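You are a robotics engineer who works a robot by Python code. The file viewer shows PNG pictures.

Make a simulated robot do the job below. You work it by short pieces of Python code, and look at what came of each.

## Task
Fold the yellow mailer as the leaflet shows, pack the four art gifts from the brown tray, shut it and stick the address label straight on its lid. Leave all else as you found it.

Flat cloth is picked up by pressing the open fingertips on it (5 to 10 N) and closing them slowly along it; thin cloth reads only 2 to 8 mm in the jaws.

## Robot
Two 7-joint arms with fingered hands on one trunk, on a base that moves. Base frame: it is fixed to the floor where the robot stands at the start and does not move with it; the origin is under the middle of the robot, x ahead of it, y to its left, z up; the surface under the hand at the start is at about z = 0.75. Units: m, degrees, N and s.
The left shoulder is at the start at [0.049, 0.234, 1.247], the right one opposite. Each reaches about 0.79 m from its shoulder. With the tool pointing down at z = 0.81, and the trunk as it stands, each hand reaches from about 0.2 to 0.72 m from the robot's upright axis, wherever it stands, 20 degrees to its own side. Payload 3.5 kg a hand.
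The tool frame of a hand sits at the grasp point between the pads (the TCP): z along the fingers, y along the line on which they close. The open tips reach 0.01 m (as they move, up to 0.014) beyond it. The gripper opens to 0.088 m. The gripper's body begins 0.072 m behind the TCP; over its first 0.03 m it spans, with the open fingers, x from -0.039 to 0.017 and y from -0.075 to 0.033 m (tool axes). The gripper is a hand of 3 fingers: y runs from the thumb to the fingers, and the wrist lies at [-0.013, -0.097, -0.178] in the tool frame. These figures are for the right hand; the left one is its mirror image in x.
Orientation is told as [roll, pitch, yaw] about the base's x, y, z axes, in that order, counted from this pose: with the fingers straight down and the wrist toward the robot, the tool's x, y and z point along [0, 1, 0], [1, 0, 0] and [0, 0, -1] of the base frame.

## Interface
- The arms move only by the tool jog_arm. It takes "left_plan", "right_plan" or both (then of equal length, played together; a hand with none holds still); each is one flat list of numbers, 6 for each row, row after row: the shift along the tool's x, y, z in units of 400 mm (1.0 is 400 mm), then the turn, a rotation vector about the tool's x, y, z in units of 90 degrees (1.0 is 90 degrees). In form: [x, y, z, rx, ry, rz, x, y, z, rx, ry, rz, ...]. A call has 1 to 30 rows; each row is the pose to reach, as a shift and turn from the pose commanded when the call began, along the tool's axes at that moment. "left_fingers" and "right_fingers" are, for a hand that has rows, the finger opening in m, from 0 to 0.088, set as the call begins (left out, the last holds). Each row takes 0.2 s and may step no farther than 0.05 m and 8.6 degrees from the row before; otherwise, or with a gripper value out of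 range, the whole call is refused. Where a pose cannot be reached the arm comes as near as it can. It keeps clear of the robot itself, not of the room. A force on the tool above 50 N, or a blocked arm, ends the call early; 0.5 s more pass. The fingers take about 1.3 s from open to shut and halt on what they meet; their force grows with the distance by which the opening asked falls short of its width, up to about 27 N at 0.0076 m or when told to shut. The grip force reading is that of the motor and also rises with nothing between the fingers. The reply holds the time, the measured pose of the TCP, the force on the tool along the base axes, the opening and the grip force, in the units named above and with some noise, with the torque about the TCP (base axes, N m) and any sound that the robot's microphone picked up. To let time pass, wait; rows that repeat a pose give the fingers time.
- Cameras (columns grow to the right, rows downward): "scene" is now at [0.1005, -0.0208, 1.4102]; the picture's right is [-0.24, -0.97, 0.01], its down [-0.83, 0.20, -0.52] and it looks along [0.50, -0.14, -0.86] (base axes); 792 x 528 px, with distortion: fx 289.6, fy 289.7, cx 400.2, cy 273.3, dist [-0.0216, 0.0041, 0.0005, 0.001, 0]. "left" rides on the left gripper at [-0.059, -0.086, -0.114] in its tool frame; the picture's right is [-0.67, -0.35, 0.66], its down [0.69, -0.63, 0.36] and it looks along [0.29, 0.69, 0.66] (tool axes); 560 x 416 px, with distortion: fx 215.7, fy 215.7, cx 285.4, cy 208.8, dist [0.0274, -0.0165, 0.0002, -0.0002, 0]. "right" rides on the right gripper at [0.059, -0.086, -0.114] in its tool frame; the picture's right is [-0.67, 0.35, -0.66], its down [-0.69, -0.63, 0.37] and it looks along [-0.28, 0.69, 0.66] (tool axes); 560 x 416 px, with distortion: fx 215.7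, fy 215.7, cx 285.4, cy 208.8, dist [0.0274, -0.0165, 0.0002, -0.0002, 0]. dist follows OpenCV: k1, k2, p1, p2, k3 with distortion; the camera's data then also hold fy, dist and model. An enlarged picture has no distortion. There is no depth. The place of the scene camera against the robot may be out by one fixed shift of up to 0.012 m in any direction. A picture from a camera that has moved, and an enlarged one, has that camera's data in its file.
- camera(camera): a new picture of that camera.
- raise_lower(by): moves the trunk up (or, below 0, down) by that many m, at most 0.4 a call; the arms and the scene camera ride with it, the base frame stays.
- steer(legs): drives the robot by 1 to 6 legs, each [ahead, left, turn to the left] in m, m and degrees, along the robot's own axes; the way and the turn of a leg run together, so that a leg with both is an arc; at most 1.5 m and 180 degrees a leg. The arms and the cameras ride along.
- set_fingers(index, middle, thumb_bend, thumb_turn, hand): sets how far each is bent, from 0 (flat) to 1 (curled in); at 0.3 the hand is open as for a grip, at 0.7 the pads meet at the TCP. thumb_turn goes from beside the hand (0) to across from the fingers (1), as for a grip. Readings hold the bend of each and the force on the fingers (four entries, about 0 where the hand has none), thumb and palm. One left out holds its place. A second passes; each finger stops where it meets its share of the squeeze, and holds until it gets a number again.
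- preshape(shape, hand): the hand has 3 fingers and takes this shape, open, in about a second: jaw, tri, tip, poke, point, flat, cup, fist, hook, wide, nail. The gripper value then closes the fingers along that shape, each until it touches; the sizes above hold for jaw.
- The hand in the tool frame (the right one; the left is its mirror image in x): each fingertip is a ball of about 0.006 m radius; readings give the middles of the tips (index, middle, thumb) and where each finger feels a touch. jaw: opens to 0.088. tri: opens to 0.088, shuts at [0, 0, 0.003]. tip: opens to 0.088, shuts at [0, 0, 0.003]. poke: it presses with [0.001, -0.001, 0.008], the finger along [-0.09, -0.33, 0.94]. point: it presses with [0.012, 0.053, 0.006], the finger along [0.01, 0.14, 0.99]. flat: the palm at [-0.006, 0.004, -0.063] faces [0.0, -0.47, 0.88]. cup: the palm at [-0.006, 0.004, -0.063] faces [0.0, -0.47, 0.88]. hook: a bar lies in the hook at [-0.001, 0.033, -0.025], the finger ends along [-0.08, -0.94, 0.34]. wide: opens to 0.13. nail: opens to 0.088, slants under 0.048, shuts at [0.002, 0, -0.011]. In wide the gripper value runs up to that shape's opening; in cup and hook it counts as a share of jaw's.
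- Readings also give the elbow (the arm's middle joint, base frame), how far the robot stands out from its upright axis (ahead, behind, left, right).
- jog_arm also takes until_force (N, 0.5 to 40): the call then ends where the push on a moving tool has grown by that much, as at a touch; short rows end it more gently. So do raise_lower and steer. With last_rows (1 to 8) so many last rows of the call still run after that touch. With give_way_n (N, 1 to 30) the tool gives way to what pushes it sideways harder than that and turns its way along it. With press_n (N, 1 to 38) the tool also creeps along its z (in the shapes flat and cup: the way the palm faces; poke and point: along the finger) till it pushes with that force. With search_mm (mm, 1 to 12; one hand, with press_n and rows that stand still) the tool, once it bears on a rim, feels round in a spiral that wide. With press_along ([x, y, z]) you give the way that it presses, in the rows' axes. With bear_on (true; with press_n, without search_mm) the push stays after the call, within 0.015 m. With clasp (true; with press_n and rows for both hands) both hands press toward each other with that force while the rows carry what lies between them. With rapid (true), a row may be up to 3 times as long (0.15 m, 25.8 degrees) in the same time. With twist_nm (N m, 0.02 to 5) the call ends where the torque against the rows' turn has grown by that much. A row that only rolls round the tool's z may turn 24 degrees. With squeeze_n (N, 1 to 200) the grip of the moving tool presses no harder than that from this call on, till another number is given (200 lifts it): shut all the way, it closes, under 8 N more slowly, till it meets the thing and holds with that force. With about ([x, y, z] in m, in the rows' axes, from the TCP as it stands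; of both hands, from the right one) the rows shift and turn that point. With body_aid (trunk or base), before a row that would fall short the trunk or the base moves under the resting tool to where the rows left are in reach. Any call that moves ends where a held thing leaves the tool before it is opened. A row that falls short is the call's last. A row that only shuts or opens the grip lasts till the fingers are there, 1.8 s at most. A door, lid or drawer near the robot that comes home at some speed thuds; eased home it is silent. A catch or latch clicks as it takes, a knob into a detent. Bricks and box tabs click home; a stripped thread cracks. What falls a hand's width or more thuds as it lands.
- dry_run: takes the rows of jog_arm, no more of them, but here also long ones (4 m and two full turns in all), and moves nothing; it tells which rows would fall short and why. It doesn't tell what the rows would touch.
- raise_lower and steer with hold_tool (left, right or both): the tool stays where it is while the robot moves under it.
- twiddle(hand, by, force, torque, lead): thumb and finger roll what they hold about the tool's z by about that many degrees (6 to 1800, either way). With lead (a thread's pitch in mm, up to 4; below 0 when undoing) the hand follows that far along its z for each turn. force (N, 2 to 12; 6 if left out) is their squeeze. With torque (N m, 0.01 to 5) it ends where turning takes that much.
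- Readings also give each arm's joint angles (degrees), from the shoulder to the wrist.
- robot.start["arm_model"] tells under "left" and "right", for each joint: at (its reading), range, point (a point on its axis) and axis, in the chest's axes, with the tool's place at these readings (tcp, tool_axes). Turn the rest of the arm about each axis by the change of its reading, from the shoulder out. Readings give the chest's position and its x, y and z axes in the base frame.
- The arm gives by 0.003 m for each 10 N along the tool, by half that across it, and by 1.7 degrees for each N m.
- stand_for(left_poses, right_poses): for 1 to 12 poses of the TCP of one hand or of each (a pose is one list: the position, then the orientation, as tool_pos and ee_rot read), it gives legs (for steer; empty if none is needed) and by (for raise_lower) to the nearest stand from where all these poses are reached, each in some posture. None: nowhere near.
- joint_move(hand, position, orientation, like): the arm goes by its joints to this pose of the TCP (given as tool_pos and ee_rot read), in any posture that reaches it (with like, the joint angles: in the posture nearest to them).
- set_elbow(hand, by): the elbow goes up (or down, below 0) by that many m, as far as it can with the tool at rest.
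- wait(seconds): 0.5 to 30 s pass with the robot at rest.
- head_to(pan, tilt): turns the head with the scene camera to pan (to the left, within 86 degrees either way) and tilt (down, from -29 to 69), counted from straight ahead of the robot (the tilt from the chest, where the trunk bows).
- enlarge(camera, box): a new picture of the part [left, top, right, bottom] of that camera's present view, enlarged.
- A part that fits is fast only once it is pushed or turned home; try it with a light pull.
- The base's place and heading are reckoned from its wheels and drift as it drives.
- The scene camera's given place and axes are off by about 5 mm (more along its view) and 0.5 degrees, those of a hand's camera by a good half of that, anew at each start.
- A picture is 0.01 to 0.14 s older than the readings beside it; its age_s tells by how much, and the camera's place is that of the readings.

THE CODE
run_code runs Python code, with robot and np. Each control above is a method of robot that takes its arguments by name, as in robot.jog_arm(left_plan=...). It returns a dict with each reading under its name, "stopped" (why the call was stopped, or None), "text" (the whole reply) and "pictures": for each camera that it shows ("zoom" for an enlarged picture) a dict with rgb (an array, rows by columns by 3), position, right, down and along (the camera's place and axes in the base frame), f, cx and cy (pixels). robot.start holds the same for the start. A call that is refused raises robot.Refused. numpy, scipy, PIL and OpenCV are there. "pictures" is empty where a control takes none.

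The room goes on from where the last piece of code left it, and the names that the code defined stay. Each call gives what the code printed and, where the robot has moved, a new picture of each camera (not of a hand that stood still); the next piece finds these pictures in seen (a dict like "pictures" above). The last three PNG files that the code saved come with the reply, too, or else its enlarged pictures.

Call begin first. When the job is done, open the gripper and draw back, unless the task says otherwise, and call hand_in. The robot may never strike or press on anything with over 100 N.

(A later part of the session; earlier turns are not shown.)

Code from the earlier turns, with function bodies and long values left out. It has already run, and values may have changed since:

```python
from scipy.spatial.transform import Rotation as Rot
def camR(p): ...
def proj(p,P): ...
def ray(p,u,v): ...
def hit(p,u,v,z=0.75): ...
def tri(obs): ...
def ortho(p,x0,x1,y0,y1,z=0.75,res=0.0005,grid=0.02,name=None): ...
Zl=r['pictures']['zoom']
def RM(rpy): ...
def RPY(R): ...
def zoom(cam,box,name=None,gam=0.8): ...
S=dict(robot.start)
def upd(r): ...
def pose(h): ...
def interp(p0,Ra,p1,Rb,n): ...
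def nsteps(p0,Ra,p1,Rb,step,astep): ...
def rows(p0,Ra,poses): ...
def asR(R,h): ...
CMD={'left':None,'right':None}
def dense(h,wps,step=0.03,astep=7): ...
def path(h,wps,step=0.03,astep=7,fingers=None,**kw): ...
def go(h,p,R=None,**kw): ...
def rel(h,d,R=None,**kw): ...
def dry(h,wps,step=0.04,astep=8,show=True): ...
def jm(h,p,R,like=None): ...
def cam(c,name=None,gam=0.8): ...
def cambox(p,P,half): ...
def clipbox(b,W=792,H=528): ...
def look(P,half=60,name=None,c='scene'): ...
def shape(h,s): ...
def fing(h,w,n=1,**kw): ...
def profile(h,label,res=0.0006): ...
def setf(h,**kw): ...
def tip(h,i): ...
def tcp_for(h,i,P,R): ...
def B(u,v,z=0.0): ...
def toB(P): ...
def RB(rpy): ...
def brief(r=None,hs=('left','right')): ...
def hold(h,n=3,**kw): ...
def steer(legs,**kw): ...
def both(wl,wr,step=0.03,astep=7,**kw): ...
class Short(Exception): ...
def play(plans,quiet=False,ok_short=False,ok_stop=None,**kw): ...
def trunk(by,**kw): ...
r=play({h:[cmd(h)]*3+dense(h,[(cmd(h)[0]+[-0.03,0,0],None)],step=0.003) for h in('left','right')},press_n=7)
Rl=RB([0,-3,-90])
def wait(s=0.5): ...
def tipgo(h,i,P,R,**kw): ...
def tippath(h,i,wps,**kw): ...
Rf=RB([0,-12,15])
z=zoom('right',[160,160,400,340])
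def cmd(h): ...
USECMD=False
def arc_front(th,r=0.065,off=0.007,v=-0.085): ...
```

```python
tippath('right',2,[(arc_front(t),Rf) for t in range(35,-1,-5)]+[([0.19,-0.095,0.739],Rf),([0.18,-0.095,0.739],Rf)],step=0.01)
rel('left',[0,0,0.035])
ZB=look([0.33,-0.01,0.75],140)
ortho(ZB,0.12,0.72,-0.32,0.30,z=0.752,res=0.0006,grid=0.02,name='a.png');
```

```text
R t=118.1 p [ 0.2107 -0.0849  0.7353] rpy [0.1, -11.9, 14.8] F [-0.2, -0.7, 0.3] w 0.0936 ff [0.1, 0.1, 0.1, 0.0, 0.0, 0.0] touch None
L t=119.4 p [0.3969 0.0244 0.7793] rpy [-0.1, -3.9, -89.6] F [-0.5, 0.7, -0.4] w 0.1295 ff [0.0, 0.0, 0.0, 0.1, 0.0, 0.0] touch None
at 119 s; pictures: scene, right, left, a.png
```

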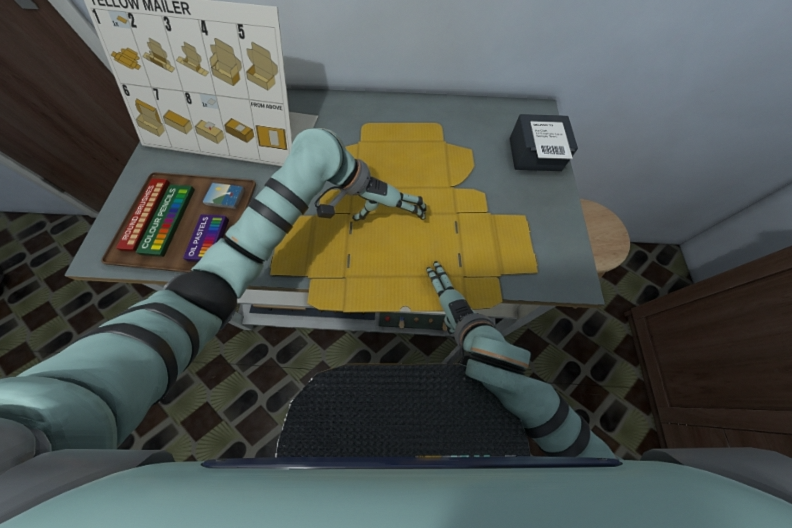

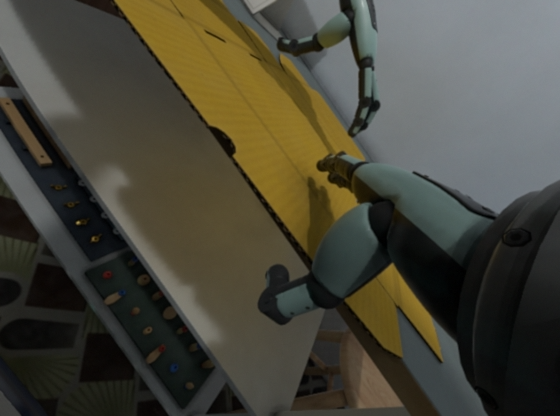

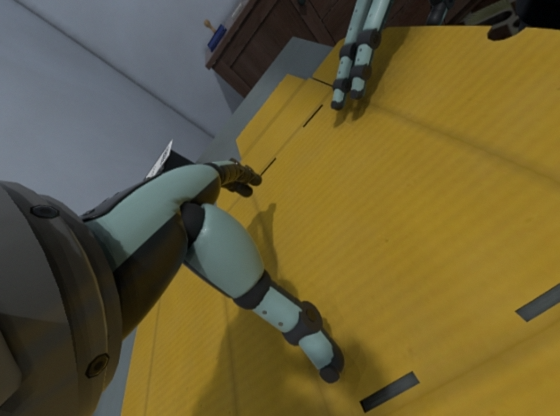

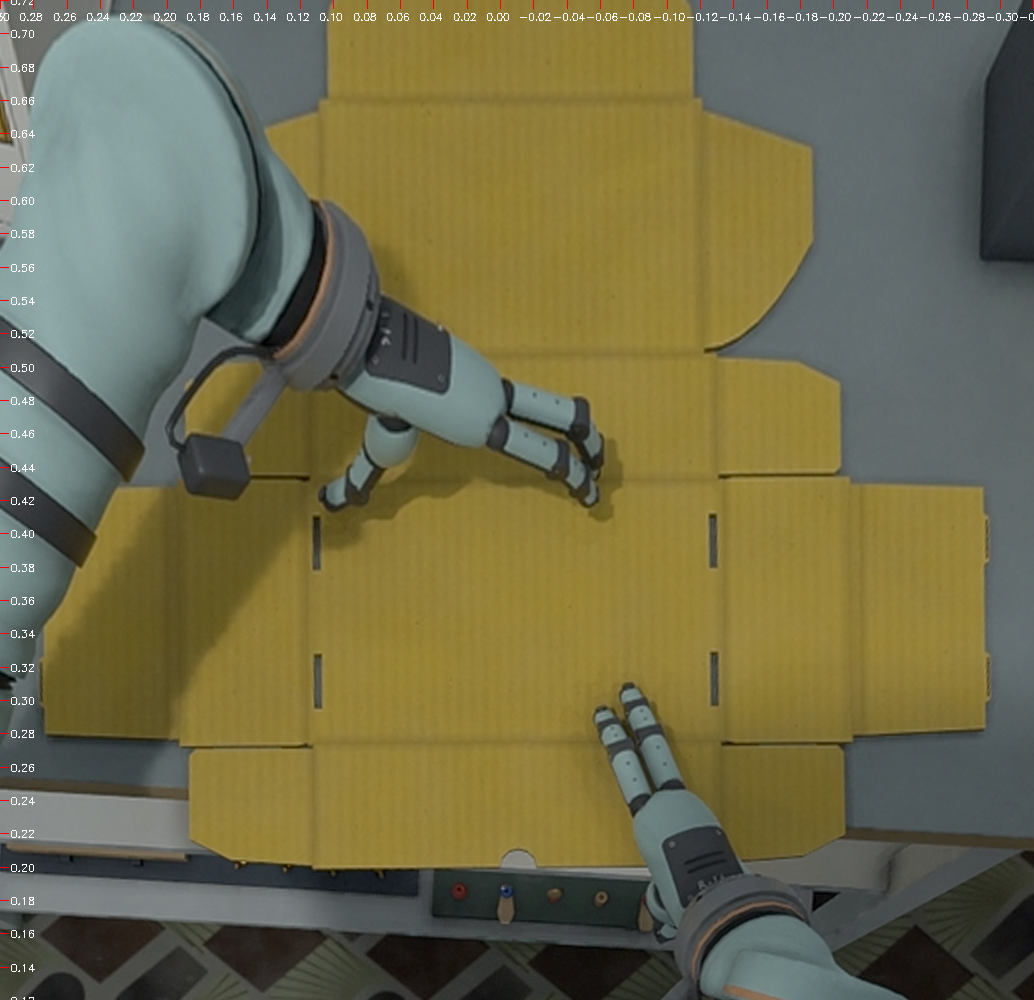

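```python
BC=np.array([0.355,-0.009,0.75]); BY=0.3
Rl=RB([0,-0.5,-90])
path('left',[(tcp_for('left',2,B(-0.005,0.108,0.035),Rl),Rl),(tcp_for('left',2,B(-0.005,0.108,0.012),Rl),Rl)],step=0.02,quiet=True)
hold('left',8,press_n=14,bear_on=True)
Rf=RB([0,-12,0])
tippath('right',2,[(B(-0.172,-0.08,-0.011),Rf),(B(-0.143,-0.08,-0.011),Rf)],step=0.008)
for a0,a1 in ((0,15),(20,30),(35,45)):
    tippath('right',2,[(arc_front(t,r=0.064,v=-0.08),Rf) for t in range(a0,a1+1,5)],step=0.01)
    print('   tip',toB(tip('right',2)),'L',S['left_tool_pos'],S['left_force'])
```

```text
L t=122.9 p [0.3492 0.0275 0.7458] rpy [0.2, -1.2, -90.1] F [-2.2, 3.6, 15.1] w 0.1303 ff [0.0, 9.2, 0.0, 0.0, 5.5, 0.0] touch [None, [0.0083, 0.0755, -0.0065], [-0.0005, -0.0707, -0.0087]]
R t=125.4 p [ 0.2416 -0.0915  0.7348] rpy [0.1, -12.4, 0.1] F [-0.8, 0.7, 0.3] w 0.0941 ff [0.0, 0.1, 0.0, 0.1, 1.2, 0.0] touch [None, None, [-0.003, -0.0355, -0.0277]]
R t=126.6 p [ 0.2437 -0.0906  0.7535] rpy [-0.2, -12.0, 0.1] F [-0.5, 0.4, -3.7] w 0.0939 ff [0.1, 0.0, 0.0, 0.0, 3.7, 0.1] touch [None, None, [0.0, -0.0289, -0.0169]]
   tip [-0.1405 -0.0806  0.008 ] L [0.3493, 0.0272, 0.7463] [0.6, 0.1, 13.6]
R t=127.7 p [ 0.2456 -0.0899  0.7724] rpy [0.4, -11.8, 0.6] F [-0.4, 0.1, -5.8] w 0.0945 ff [0.1, 0.0, 0.0, 0.1, 5.2, 0.0] touch [None, None, [-0.0002, -0.0253, -0.0129]]
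   tip [-0.1391 -0.0811  0.0269] L [0.3488, 0.0265, 0.7464] [0.5, 1.0, 15.4]
R t=128.8 p [ 0.2558 -0.0878  0.7883] rpy [-0.2, -12.0, 0.3] F [-1.0, -1.0, -5.4] w 0.0958 ff [0.1, 0.0, 0.1, 0.0, 4.9, 0.0] touch [None, None, [0.0001, -0.0254, -0.013]]
   tip [-0.1311 -0.0783  0.0417] L [0.3488, 0.0264, 0.7464] [0.0, 0.6, 14.0]
at 129 s; pictures: scene, right, left
```

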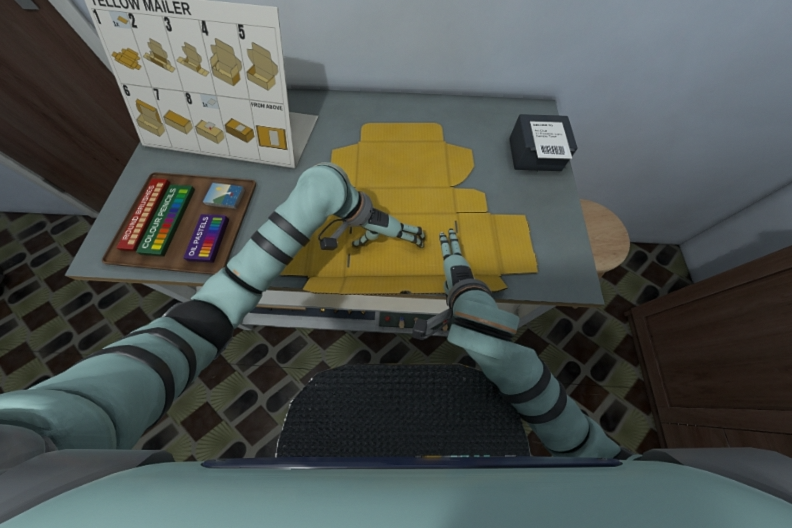

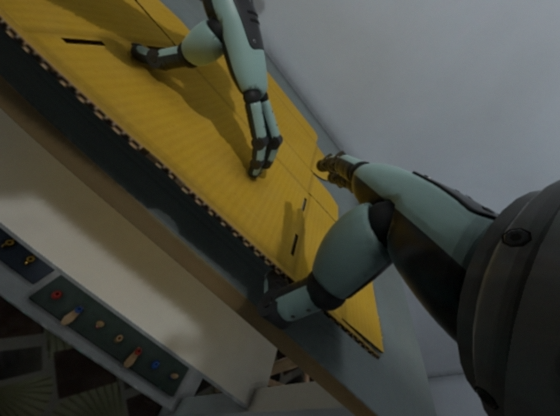

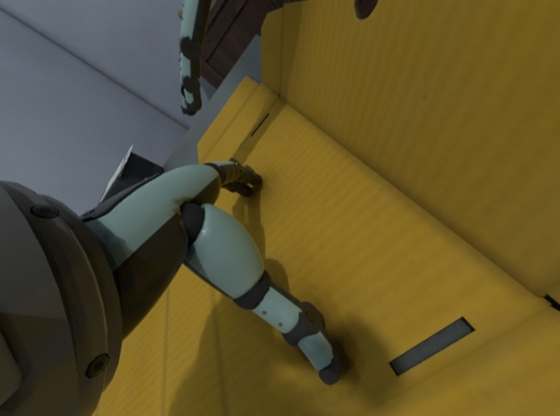

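```python
for a0,a1 in ((50,65),(70,85),(90,105)):
    tippath('right',2,[(arc_front(t,r=0.064,v=-0.08),Rf) for t in range(a0,a1+1,5)],step=0.01)
    print('   tip',toB(tip('right',2)),'L',S['left_tool_pos'],S['left_force'])
look(B(-0.05,-0.02,0.03),90,'a.png');
```

```text
R t=130.1 p [ 0.2724 -0.0899  0.8025] rpy [-0.3, -12.0, 0.3] F [-2.2, -0.5, -3.9] w 0.0961 ff [0.1, 0.0, 0.1, 0.1, 4.0, 0.0] touch [None, None, [0.0005, -0.0261, -0.012]]
   tip [-0.1145 -0.0805  0.0559] L [0.3501, 0.0255, 0.7449] [1.4, -1.1, 13.8]
R t=131.4 p [ 0.2966 -0.0892  0.8117] rpy [0.4, -12.1, 0.1] F [-4.2, -1.6, -1.8] w 0.0961 ff [0.1, 0.0, 0.0, 0.0, 3.8, 0.0] touch [None, None, [-0.0001, -0.0262, -0.0102]]
   tip [-0.0905 -0.0797  0.0666] L [0.3504, 0.0256, 0.7451] [2.4, -1.6, 14.5]
R t=132.6 p [ 0.3164 -0.0892  0.8109] rpy [-0.1, -11.4, 0.3] F [-3.8, -1.4, -0.9] w 0.0964 ff [0.0, 0.1, 0.0, 0.0, 3.2, 0.0] touch [None, None, [-0.0021, -0.0273, -0.0043]]
   tip [-0.0707 -0.0798  0.0661] L [0.3506, 0.0258, 0.7451] [3.3, -1.7, 13.9]
at 133 s; pictures: scene, right, a.png
```

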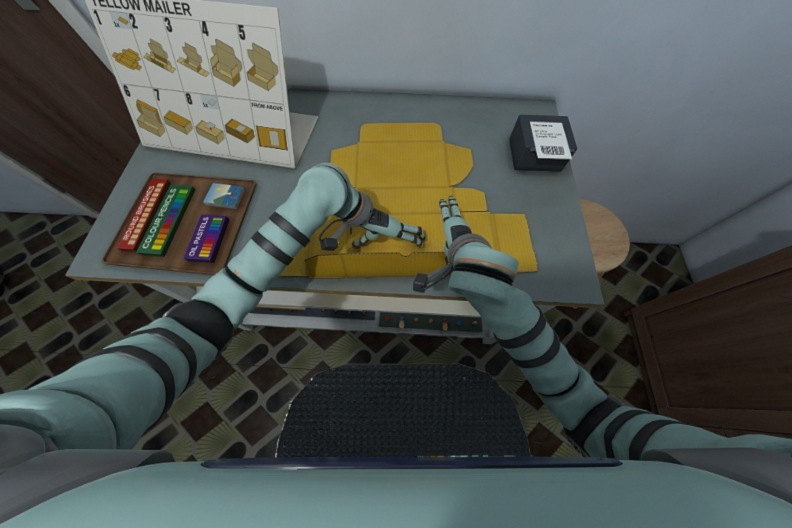

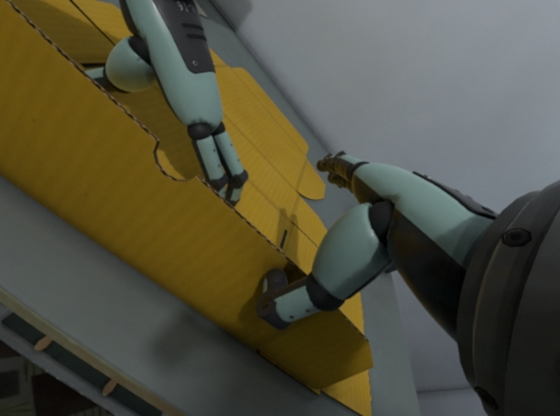

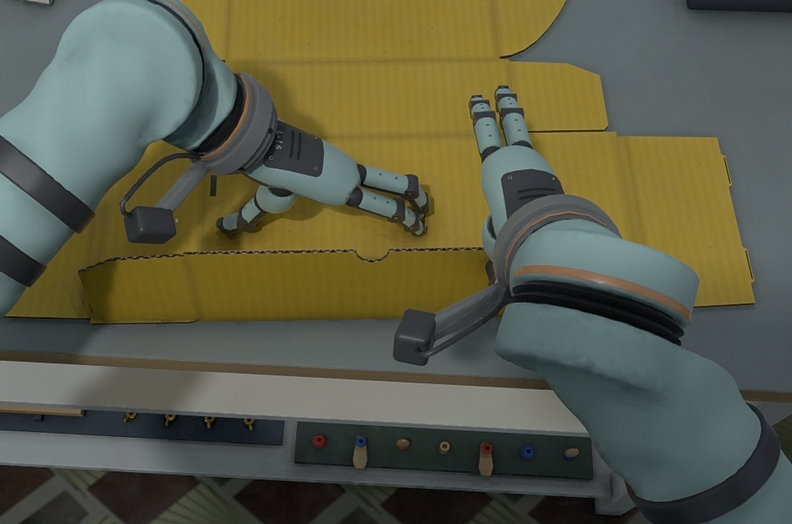

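```python
for t in (100,95,90,85,80,75,70,62):
    tippath('right',2,[(arc_front(t,r=0.064,v=-0.08),Rf)],step=0.01,quiet=True)
    print(t,toB(tip('right',2)),S['right_force'],S['right_finger forces'][4])
look(B(-0.05,-0.02,0.03),90,'a.png');
```

```text
100 [-0.0721 -0.0807  0.0644] [-3.7, -0.7, 1.0] 3.1
95 [-0.0795 -0.0801  0.0658] [-1.1, -0.5, -0.7] 1.9
90 [-0.0867 -0.0791  0.066 ] [-1.3, 0.0, -0.4] 1.4
85 [-0.0914 -0.0807  0.0638] [-1.7, 0.0, 0.7] 1.1
80 [-0.0967 -0.0809  0.0622] [-0.1, -1.1, 0.4] 0.8
75 [-0.1021 -0.0779  0.0605] [-1.2, -0.2, -0.3] 0.4
70 [-0.1075 -0.0804  0.0599] [-0.9, 0.4, 0.4] 0.2
62 [-0.1137 -0.081   0.0518] [0.0, 0.2, 0.0] 0.0
at 138 s; pictures: scene, right, a.png
```

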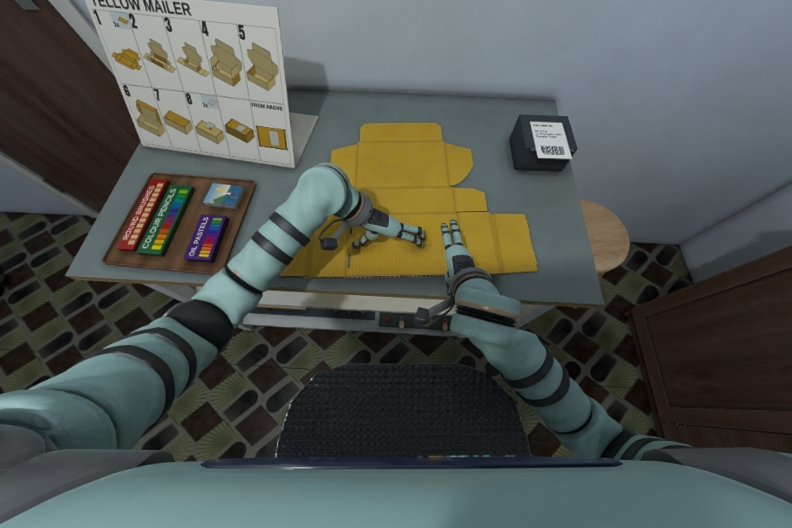

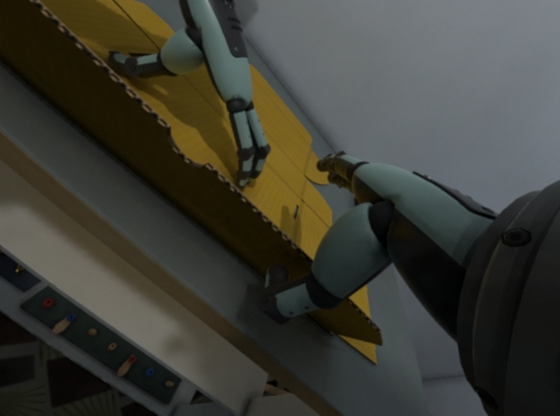

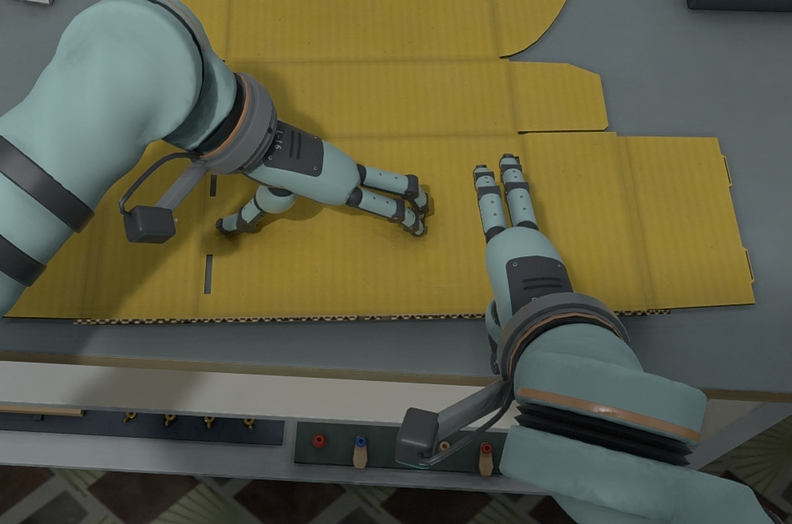

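```python
tippath('right',2,[(arc_front(t,r=0.062,v=-0.08),Rf) for t in range(65,116,5)],step=0.01)
tippath('right',2,[(arc_front(t,r=0.062,v=-0.08,off=0.007),Rf) for t in (120,125,130)],step=0.01)
print(toB(tip('right',2)))
look(B(-0.05,-0.02,0.03),90,'a.png');
wait(1.0)
for t in (120,110,100,95,90,85,78):
    tippath('right',2,[(arc_front(t,r=0.062,v=-0.08),Rf)],step=0.01,quiet=True)
    print(t,toB(tip('right',2)),S['right_force'],S['right_finger forces'][4])
Zf=look(B(-0.05,-0.02,0.03),90,'b.png');
```

```text
R t=140.2 p [ 0.325  -0.088   0.8056] rpy [0.0, -12.1, 0.0] F [-3.9, 0.2, 0.5] w 0.096 ff [0.1, 0.0, 0.0, 0.0, 4.0, 0.0] touch [None, None, [-0.0029, -0.0277, -0.003]]
R t=141.3 p [ 0.3417 -0.0901  0.7994] rpy [0.1, -11.6, 0.4] F [-4.4, 0.6, 2.5] w 0.096 ff [0.0, 0.0, 0.1, 0.0, 5.1, 0.0] touch [None, None, [-0.0013, -0.0272, -0.0037]]
[-0.0452 -0.0801  0.054 ]
120 [-0.0533 -0.08    0.0578] [-2.4, -0.4, 0.9] 2.4
110 [-0.0636 -0.0814  0.0629] [-1.5, 0.0, 1.2] 1.9
100 [-0.0732 -0.0808  0.063 ] [-1.0, 0.0, 0.7] 0.6
95 [-0.0813 -0.0784  0.0656] [-0.2, -0.4, -0.1] 0.4
90 [-0.0851 -0.08    0.061 ] [0.5, 0.0, 0.1] 0.0
85 [-0.0904 -0.0797  0.0624] [-0.7, -0.2, -0.4] 0.0
78 [-0.0995 -0.0814  0.0615] [1.1, 0.2, -0.6] 0.0
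at 148 s; pictures: scene, right, a.png, b.png
```

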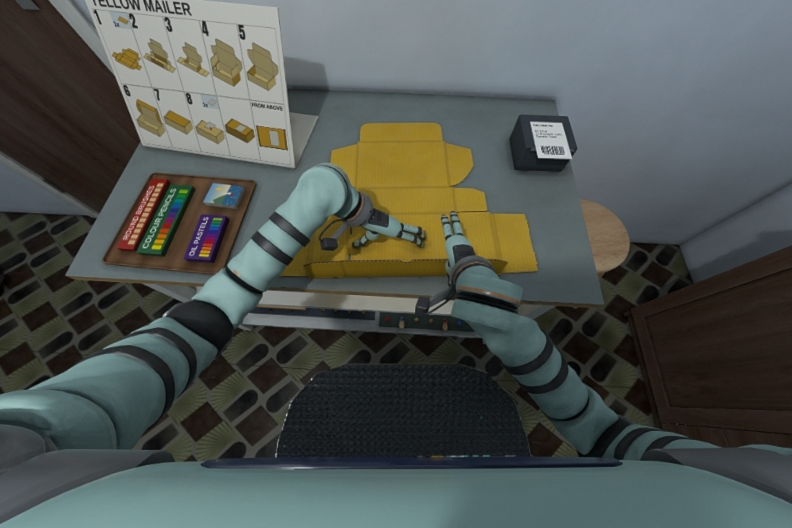

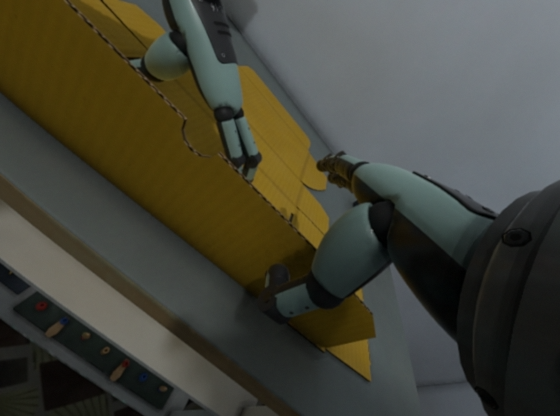

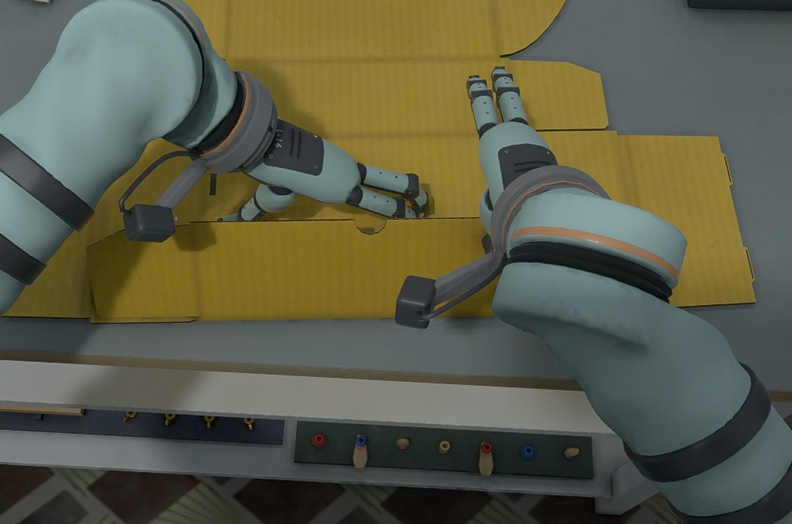

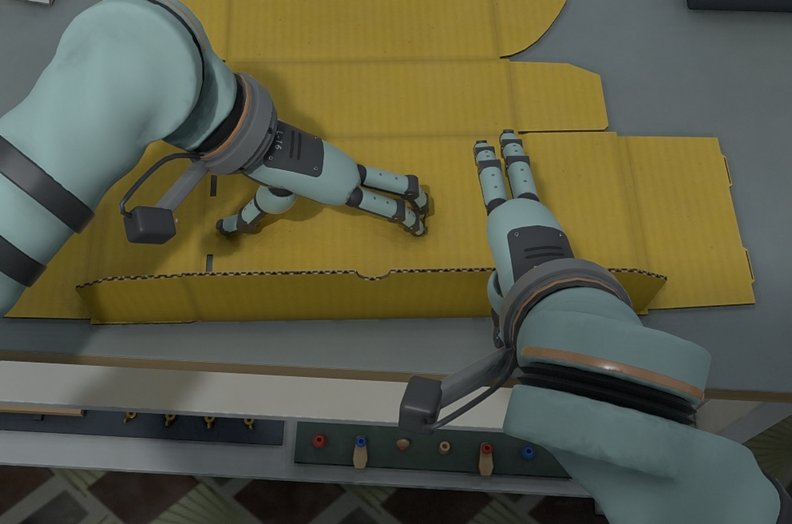

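```python
print(toB(hit(Zf,300,319,0.7505)),toB(hit(Zf,300,271,0.8255)),toB(hit(Zf,450,269,0.8255)))
tippath('right',2,[(B(-0.12,-0.08,0.075),Rf),(B(-0.12,-0.10,0.13),Rf),(B(0.0,-0.24,0.14),RB([0,-15,70]))],quiet=True)
path('left',[(cmd('left')[0]+[0,0,0.06],None),(B(-0.02,0.10,0.16),RB([0,0,-45]))],quiet=True)
Rh=RB([0,-17,80])
ph=tcp_for('right',2,B(0.244,-0.20,0.01),Rh)
print(ph)
r=robot.stand_for(left_poses=[list(B(-0.079,0.04,0.055))+[0,0,0],list(B(-0.075,0.04,0.15))+[0,12,0]],right_poses=[[float(x) for x in list(ph)+list(RPY(Rh))]])
print(r['text'])
```

```text
[-0.0795  0.0491  0.0005] [-0.0776  0.0446  0.0755] [-0.0769 -0.0521  0.0755]
  >> right hand out of reach, approached as far as the arm can: row 4 (row 4: the arm would meet the robot's body; short by 0.003 m and 2.0 degrees)
R t=149.0 p [ 0.2709 -0.1179  0.8744] rpy [0.5, -11.8, 5.2] F [0.6, -1.2, -0.5] w 0.0929 ff [0.0, 0.0, 0.0, 0.0, 0.0, 0.0] touch None
Traceback (most recent call last):
  File "code34", line 3, in <module>
    tippath('right',2,[(B(-0.12,-0.08,0.075),Rf),(B(-0.12,-0.10,0.13),Rf),(B(0.0,-0.24,0.14),RB([0,-15,70]))],quiet=True)
    ~~~~~~~^^^^^^^^^^^^^^^^^^^^^^^^^^^^^^^^^^^^^^^^^^^^^^^^^^^^^^^^^^^^^^^^^^^^^^^^^^^^^^^^^^^^^^^^^^^^^^^^^^^^^^^^^^^^^^
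  File "code27", line 6, in tippath
    def tippath(h,i,wps,**kw): return path(h,[(tcp_for(h,i,P,R),R) for P,R in wps],**kw)
                                      ~~~~^^^^^^^^^^^^^^^^^^^^^^^^^^^^^^^^^^^^^^^^^^^^^^
  File "code6", line 58, in path
    return play({h:dense(h,wps,step,astep)},**kw)
  File "code19", line 16, in play
    if short and not ok_short: raise Short('short')
                               ^^^^^^^^^^^^^^^^^^^^
Short: short
at 149 s; pictures: scene, right
```

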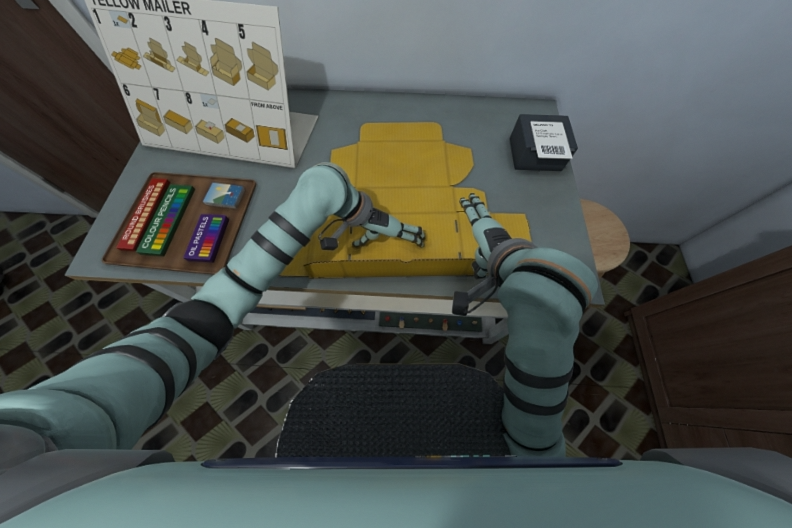

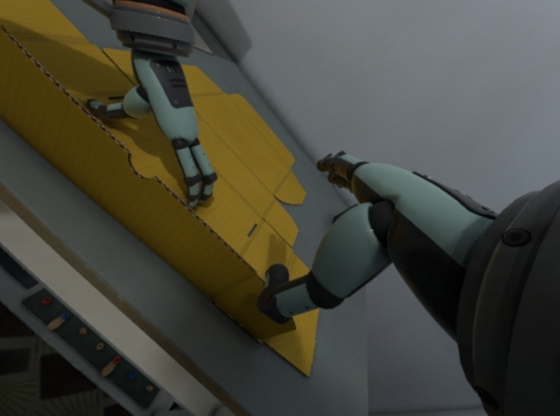

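```python
print(S['right_joint angles'],S['right_elbow'])
def elbow(h,by):
    r=upd(robot.set_elbow(hand=h,by=by)); CMD[h]=None; brief(r,[h]); print(S[h+'_joint angles'],S[h+'_elbow']); return r
elbow('right',0.10)
```

```text
[-1.9, -8.5, -23.5, 144.1, 14.2, -106.5, 36.5] [-0.0702, -0.1858, 0.8408]
  >> right hand out of reach, approached as far as the arm can: row 1
R t=149.8 p [ 0.2708 -0.118   0.8741] rpy [0.3, -11.9, 5.1] F [-0.4, -0.6, 0.2] w 0.0929 ff [0.1, 0.0, 0.0, 0.0, 0.1, 0.0] touch None
[-2.0, -8.3, -23.7, 144.1, 13.8, -106.2, 36.6] [-0.0732, -0.1858, 0.8413]
at 150 s; pictures: scene
```

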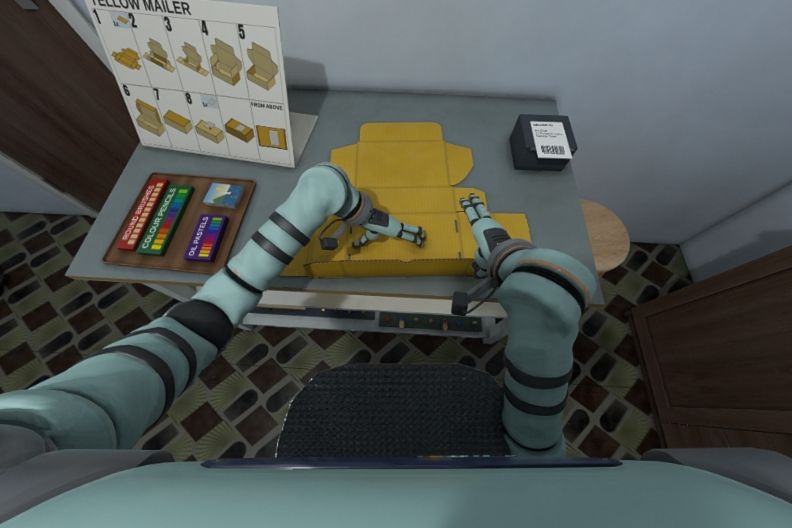

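```python
from scipy.optimize import least_squares
AM=robot.start['arm_model']
def chestT():
    return np.array(S['chest position'],float), np.array(S['chest axes'],float).T
def fk(h,q,T=None):
    m=AM[h]; Rc=np.eye(3); t=np.zeros(3); pts=[]
    for i in range(7):
        a=np.array(m['axis'][i]); a=a/np.linalg.norm(a); p=np.array(m['point'][i])
        pts.append(Rc@p+t)
        Ri=Rot.from_rotvec(a*np.radians(q[i]-m['at'][i])).as_matrix()
        t=Rc@(p-Ri@p)+t; Rc=Rc@Ri
    P=Rc@np.array(m['tcp'])+t; R=Rc@np.array(m['tool_axes']).T
    c,C=T if T is not None else chestT()
    return c+C@P, C@R, np.array([c+C@x for x in pts])
def ik(h,P,R,q0,T=None,w=0.0005):
    lo,hi=np.array(AM[h]['range']).T
    q0=np.clip(np.array(q0,float),lo+3.01,hi-3.01)
    def f(q):
        p,r,_=fk(h,q,T)
        return np.r_[(p-P)*100,Rot.from_matrix(r.T@R).as_rotvec()*20,(q-q0)*w]
    s=least_squares(f,q0,bounds=(lo+3,hi-3),max_nfev=60)
    return s.x,np.linalg.norm(s.fun[:3])/100,np.degrees(np.linalg.norm(s.fun[3:6])/20)
for h in('left','right'):
    p,R,pts=fk(h,S[h+'_joint angles']); print(h,p,S[h+'_tool_pos'],RPY(R),S[h+'_ee_rot'],pts[3],S[h+'_elbow'])
r=dry('right',[([0.33,-0.16,0.88],RB([0,-10,10])),([0.36,-0.22,0.89],RB([0,-10,45])),([0.38,-0.25,0.89],RB([0,-15,70]))])
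```

```text
left [0.3491 0.0255 0.7476] [0.3509, 0.0268, 0.7444] [  0.195   -1.2084 -89.811 ] [0.1, -1.1, -89.9] [0.1307 0.2955 0.8917] [0.1312, 0.2936, 0.8938]
right [ 0.2691 -0.1186  0.8762] [0.2708, -0.118, 0.8741] [  0.1574 -11.9895   5.0814] [0.3, -11.9, 5.1] [-0.0734 -0.1863  0.8413] [-0.0732, -0.1858, 0.8413]
dry right every row is in reach
right fingertips at the last pose, as now bent (base frame): [[0.395, -0.179, 0.931], [0.416, -0.176, 0.928], [0.369, -0.276, 0.893]]
at 150 s; pictures: scene
```

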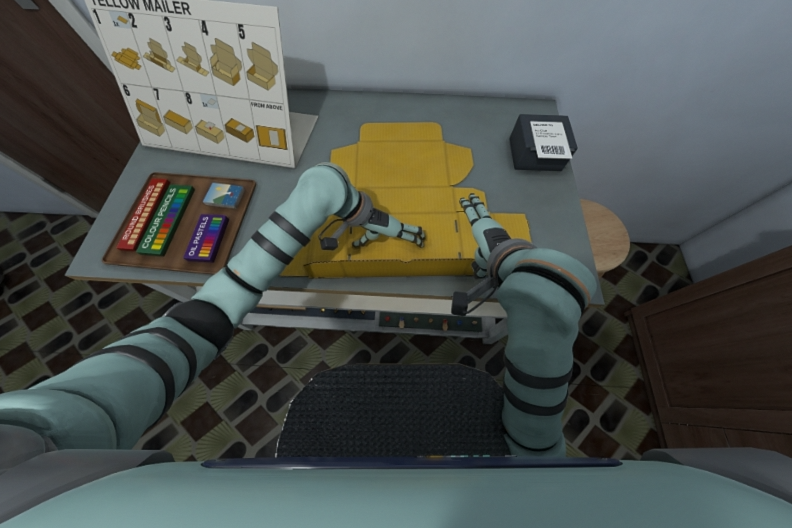

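```python
path('right',[([0.33,-0.16,0.88],RB([0,-10,10])),([0.36,-0.22,0.89],RB([0,-10,45])),([0.38,-0.25,0.89],RB([0,-15,70]))])
path('left',[(cmd('left')[0]+[0,0,0.06],None),(B(0.0,0.10,0.15),RB([0,0,-45]))])
print(S['left_joint angles'],S['left_elbow'],S['right_joint angles'],S['right_elbow'])
Rh=RB([0,-17,80])
ph=tcp_for('right',2,B(0.244,-0.20,0.01),Rh)
print(ph)
def PL(p,R): return [float(x) for x in list(p)+list(RPY(asR(R,'left')))]
r=robot.stand_for(left_poses=[PL(B(-0.079,0.04,0.055),[0,0,0]),PL(B(-0.075,0.04,0.15),[0,12,0])],right_poses=[PL(ph,Rh)])
print(r['text'])
```

```text
R t=152.8 p [ 0.3812 -0.2501  0.8908] rpy [0.0, -15.1, 70.3] F [0.0, -0.4, -0.3] w 0.0929 ff [0.0, 0.1, 0.0, 0.0, 0.1, 0.0] touch None
L t=155.1 p [0.3536 0.0896 0.896 ] rpy [0.4, 0.7, -44.5] F [-0.5, 0.7, 0.9] w 0.1299 ff [0.0, 0.0, 0.1, 0.0, 0.1, 0.0] touch None
[39.2, 32.3, -25.8, 121.6, 78.4, -108.0, 46.5] [0.1445, 0.3659, 0.928] [26.8, 32.2, 10.2, 101.0, 115.5, -113.0, -13.4] [0.0872, -0.3938, 0.9074]
[ 0.6054 -0.1793  0.7569]
legs: [[0.0, -0.15, 0.0], [0.0, 0.0, 30.0]]
by: -0.2
at 155 s; pictures: scene, right, left
```

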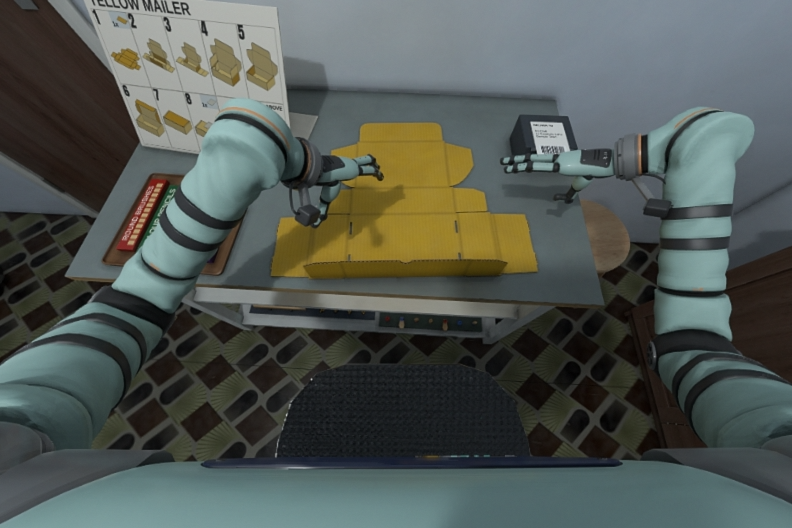

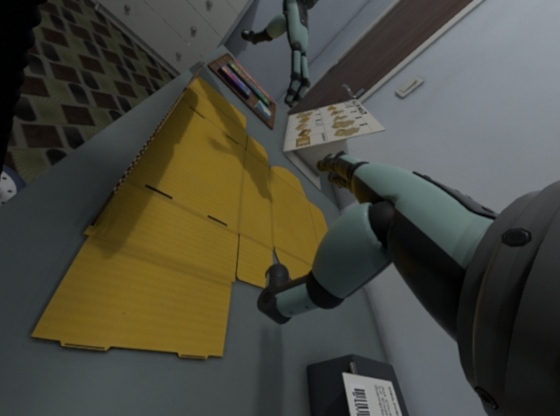

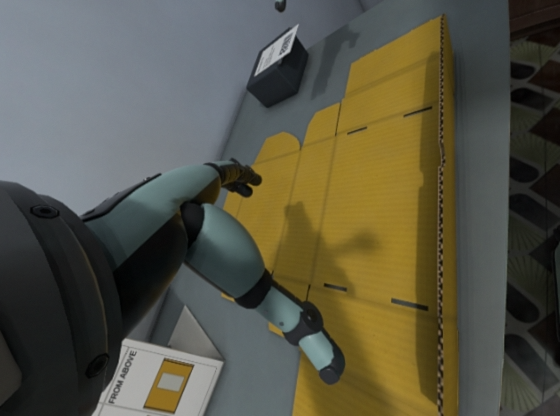

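```python
def feas(h,poses,dx=0,dy=0,dz=0,q0=None,show=True):
    c,C=chestT(); T=(c+[dx,dy,dz],C); q=np.array(S[h+'_joint angles'] if q0 is None else q0,float); out=[]
    for P,R in poses:
        q,e,a=ik(h,np.array(P,float),asR(R,h),q,T); pts=fk(h,q,T)[2]
        out.append((q,e,a))
        if show: print('   ',h,np.round(P,3),'err %.4f %.1f'%(e,a),np.round(q),'elb',np.round(pts[3],2),'wr',np.round(pts[5],2))
    return out
def Ry(a): return Rot.from_euler('y',a,degrees=True).as_matrix()
def Rx(a): return Rot.from_euler('x',a,degrees=True).as_matrix()
def Rz(a): return Rot.from_euler('z',a,degrees=True).as_matrix()
sh=np.array([-0.03,0,0])
for dx in (0.04,0.07):
    print('dx',dx)
    feas('left',[(B(-0.079,0.03,0.055)+sh,[0,0,0]),(B(-0.075,0.03,0.15)+sh,[0,12,0])],dx)
    ps=[]
    for th in (0,30,60,90,125):
        t=np.radians(th); R=Ry(-min(th*0.6,70))@RB([0,-17,80])
        ps.append((tcp_for('right',2,B(0.079+0.165*np.cos(t),-0.172,0.165*np.sin(t)+0.01)+sh,R),R))
    feas('right',ps,dx)
ZR2=zoom('right',[280,330,420,416],'a.png'); ZS2=zoom('scene',[495,105,595,180],'b.png'); ZL2=zoom('left',[230,10,340,115],'c.png')
```

```text
dx 0.04
    left [0.246 0.021 0.805] err 0.0000 0.0 [  11.    7.  -54.  130.   22. -131.   95.] elb [0.03 0.25 0.84] wr [0.15 0.03 0.98]
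    left [0.25  0.021 0.9  ] err 0.0093 3.6 [   9.  -20.  -40.  135.   34. -161.   86.] elb [0.01 0.12 0.86] wr [0.18 0.04 1.08]
    right [ 0.575 -0.151  0.757] err 0.0084 2.3 [ 68.  18.  -9.  11. 108. -85. -78.] elb [ 0.29 -0.26  1.02] wr [ 0.55 -0.29  0.9 ]
    right [ 0.554 -0.151  0.841] err 0.0000 0.0 [ 46.  27.  -9.  67. 105. -82. -60.] elb [ 0.22 -0.34  0.94] wr [ 0.5  -0.3   0.97]
    right [ 0.494 -0.152  0.904] err 0.0000 0.0 [ 30.  28.  -4. 100.  97. -77. -59.] elb [ 0.14 -0.36  0.9 ] wr [ 0.4  -0.3   1.01]
    right [ 0.411 -0.152  0.928] err 0.0000 0.0 [ 11.  23.   2. 124.  92. -71. -72.] elb [ 0.04 -0.35  0.86] wr [ 0.29 -0.3   1.  ]
    right [ 0.315 -0.153  0.899] err 0.0000 0.0 [ -14.   10.    4.  134.  101.  -68. -110.] elb [-0.1  -0.29  0.86] wr [ 0.18 -0.3   0.94]
dx 0.07
    left [0.246 0.021 0.805] err 0.0000 0.0 [   7.    7.  -59.  133.   18. -132.   96.] elb [0.03 0.25 0.84] wr [0.15 0.03 0.98]
    left [0.25  0.021 0.9  ] err 0.0089 3.3 [   2.  -20.  -47.  139.   29. -161.   85.] elb [0.01 0.12 0.86] wr [0.18 0.04 1.08]
    right [ 0.575 -0.151  0.757] err 0.0000 0.0 [ 57.  17.   2.  32.  99. -93. -65.] elb [ 0.29 -0.28  0.97] wr [ 0.56 -0.3   0.9 ]
    right [ 0.554 -0.151  0.841] err 0.0000 0.0 [ 39.  19.   2.  77.  98. -93. -53.] elb [ 0.22 -0.31  0.91] wr [ 0.5  -0.3   0.97]
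    right [ 0.494 -0.152  0.904] err 0.0000 0.0 [ 25.  18.   5. 108.  95. -90. -55.] elb [ 0.15 -0.32  0.87] wr [ 0.4  -0.3   1.01]
    right [ 0.411 -0.152  0.928] err 0.0000 0.0 [  7.  10.   9. 130.  93. -86. -71.] elb [ 0.05 -0.3   0.84] wr [ 0.29 -0.3   1.  ]
    right [ 0.315 -0.153  0.899] err 0.0000 0.0 [ -19.   -4.   11.  138.  105.  -86. -109.] elb [-0.09 -0.22  0.86] wr [ 0.18 -0.3   0.94]
at 155 s; pictures: a.png, b.png, c.png
```

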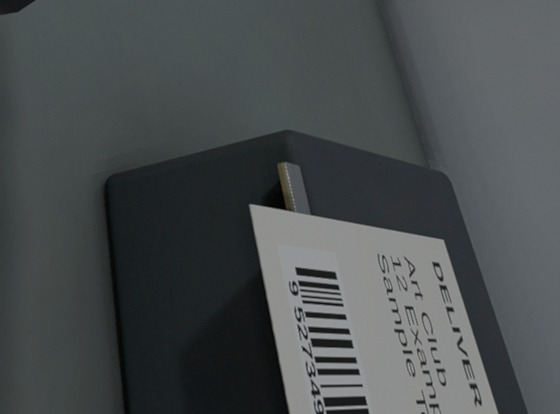

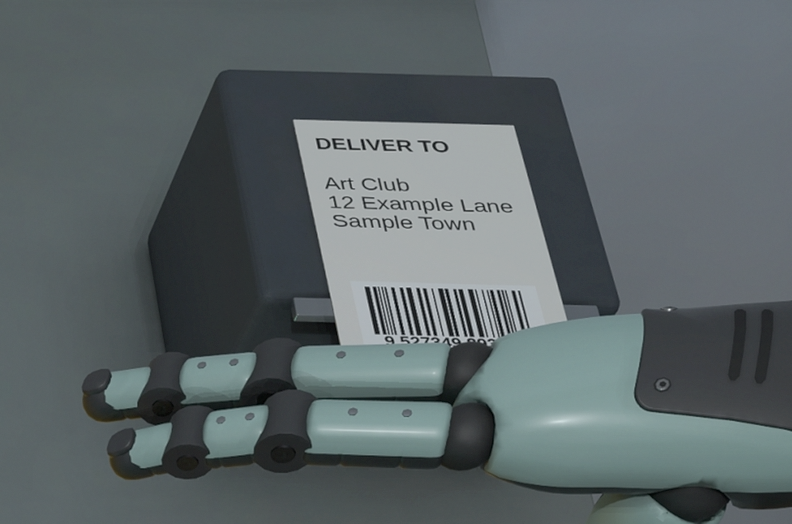

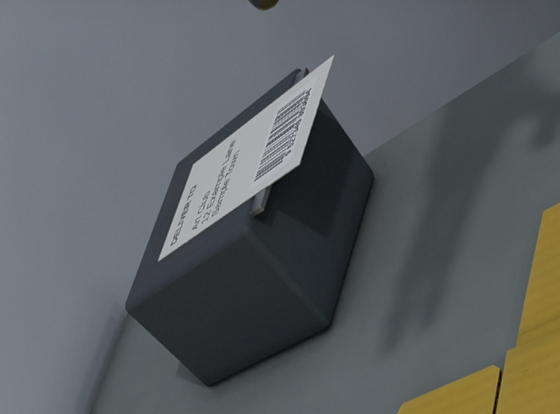

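```python
print('label FL',*tri([(ZR2,444,240),(ZS2,293,120),(ZL2,159,260),(Zl,251,166)]))
print('label NL',*tri([(ZR2,249,205),(ZL2,299,164),(Zl,342,383)]))
print('label NR',*tri([(ZL2,335,55),(Zl,531,352)]))
print('label FR',*tri([(ZS2,514,125),(ZL2,193,162),(Zl,429,140)]))
print('stand top NL',*tri([(ZR2,287,131),(ZL2,248,222),(Zl,268,328)]))
print('stand bot NL',*tri([(ZR2,106,180),(ZL2,330,328),(Zl,233,444)]))
for dx in (0.06,):
  for roll in (0,-25,-40):
    print(roll)
    feas('left',[(B(-0.079,0.0,0.055)+sh,RM([roll*-1,0,0])),(B(-0.075,0.0,0.13)+sh,Ry(0)@RM([roll*-1,0,0]))],dx)
    feas('left',[(B(-0.079,0.0,0.055)+sh,RM([roll,0,0])),(B(-0.075,0.0,0.13)+sh,Ry(0)@RM([roll,0,0]))],dx)
```

```text
label FL [ 0.6432 -0.3078  0.829 ] [0.0011341396447754797, 0.0034809754657067044, 0.00410470978654672, 0.0019459902574920232]
label NL [ 0.5312 -0.3032  0.8281] [0.00020922246760367847, 0.003389674188006616, 0.0035645039130172747]
label NR [ 0.5291 -0.3794  0.8271] [0.003276616606397672, 0.0032766166063976578]
label FR [ 0.6418 -0.3848  0.8279] [0.003192827880541248, 0.004703659608747575, 0.0022844893678427435]
stand top NL [ 0.562  -0.2845  0.828 ] [0.0006787898902000858, 0.0030126266684484654, 0.002922510165149155]
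stand bot NL [ 0.5661 -0.2841  0.7538] [0.0005483579997255548, 0.003383596783722955, 0.0037963019949009157]
0
    left [ 0.246 -0.009  0.805] err 0.0000 0.0 [  11.    2.  -59.  127.   18. -133.   98.] elb [0.04 0.23 0.84] wr [0.15 0.   0.98]
    left [ 0.25  -0.009  0.88 ] err 0.0000 0.0 [   8.  -12.  -55.  134.   19. -149.   90.] elb [0.03 0.15 0.85] wr [0.15 0.   1.06]
    left [ 0.246 -0.009  0.805] err 0.0000 0.0 [  11.    2.  -59.  127.   18. -133.   98.] elb [0.04 0.23 0.84] wr [0.15 0.   0.98]
    left [ 0.25  -0.009  0.88 ] err 0.0000 0.0 [   8.  -12.  -55.  134.   19. -149.   90.] elb [0.03 0.15 0.85] wr [0.15 0.   1.06]
-25
    left [ 0.246 -0.009  0.805] err 0.0000 0.0 [  11.  -10.  -62.  111.   11. -152.   95.] elb [0.04 0.16 0.85] wr [ 0.15 -0.07  0.97]
    left [ 0.25  -0.009  0.88 ] err 0.0001 0.0 [  10.  -20.  -60.  118.    8. -161.   86.] elb [0.03 0.11 0.86] wr [ 0.15 -0.07  1.05]
    left [ 0.246 -0.009  0.805] err 0.0000 0.0 [  2.  14. -51. 136.  15. -96.  89.] elb [-0.    0.29  0.84] wr [0.15 0.08 0.96]
    left [ 0.25  -0.009  0.88 ] err 0.0080 0.9 [ -17.  -20.  -45.  141.    8. -105.   53.] elb [-0.08  0.12  0.88] wr [0.16 0.07 1.03]
-40
    left [ 0.246 -0.009  0.805] err 0.0000 0.0 [  11.  -15.  -63.  100.    6. -159.   93.] elb [0.04 0.13 0.86] wr [ 0.15 -0.11  0.95]
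    left [ 0.25  -0.009  0.88 ] err 0.0074 2.6 [  10.  -20.  -62.  109.   -2. -161.   81.] elb [0.03 0.11 0.87] wr [ 0.15 -0.1   1.02]
    left [ 0.246 -0.009  0.805] err 0.0000 0.0 [-10.  13. -42. 135.  18. -71.  73.] elb [-0.06  0.29  0.85] wr [0.15 0.11 0.93]
    left [ 0.25  -0.009  0.88 ] err 0.0165 0.5 [-23. -20. -34. 141.  26. -91.  44.] elb [-0.1   0.12  0.89] wr [0.16 0.11 1.  ]
at 155 s; pictures: none, as the robot has not moved
```

```python
steer([[0.06,0,0]])
shape('left','jaw'); fing('left',0.045,quiet=True)
Rp=RB([0,0,0])
dry('left',[(B(-0.05,0.04,0.14),RB([0,0,-20])),(B(-0.079,0.035,0.12),Rp),(B(-0.079,0.035,0.055),Rp),(B(-0.109,0.035,0.06),Rp),(B(-0.10,0.035,0.135),RB([0,8,0]))])
ZB=look(B(0.05,0,0),150)
ortho(ZB,0.2,0.76,-0.32,0.30,z=0.752,res=0.0006,grid=0.02,name='a.png');
```

```text
L t=156.7 p [0.4136 0.09   0.8962] rpy [0.3, 0.8, -44.6] F [-0.2, 0.0, -0.3] w 0.1299 ff [0.0, 0.0, 0.0, 0.0, 0.0, 0.0] touch None
R t=156.7 p [ 0.4406 -0.2499  0.8889] rpy [0.0, -15.1, 70.2] F [-1.1, 0.1, 0.0] w 0.0929 ff [0.0, 0.0, 0.1, 0.1, 0.0, 0.0] touch None
base [-0.0408, -0.0014, -0.3]
jaw [0.3, 0.28, 0.3, 0.97] [[-0.0045, 0.0495, 0.002], [0.0087, 0.053, 0.0017], [-0.001, -0.0513, 0.0023]] 0.0878
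dry left left hand would fall short: row 5 (row 5: the arm would meet the robot's body; short by 0.02 m and 2.0 degrees; another posture of the arm reaches the last pose; with body_aid the robot looks for a place from which the rows are in reach)
left fingertips at the last pose, as now bent (base frame): [[0.282, 0.02, 0.877], [0.283, 0.034, 0.877], [0.229, 0.025, 0.886]]
at 159 s; pictures: scene, right, left, a.png
```

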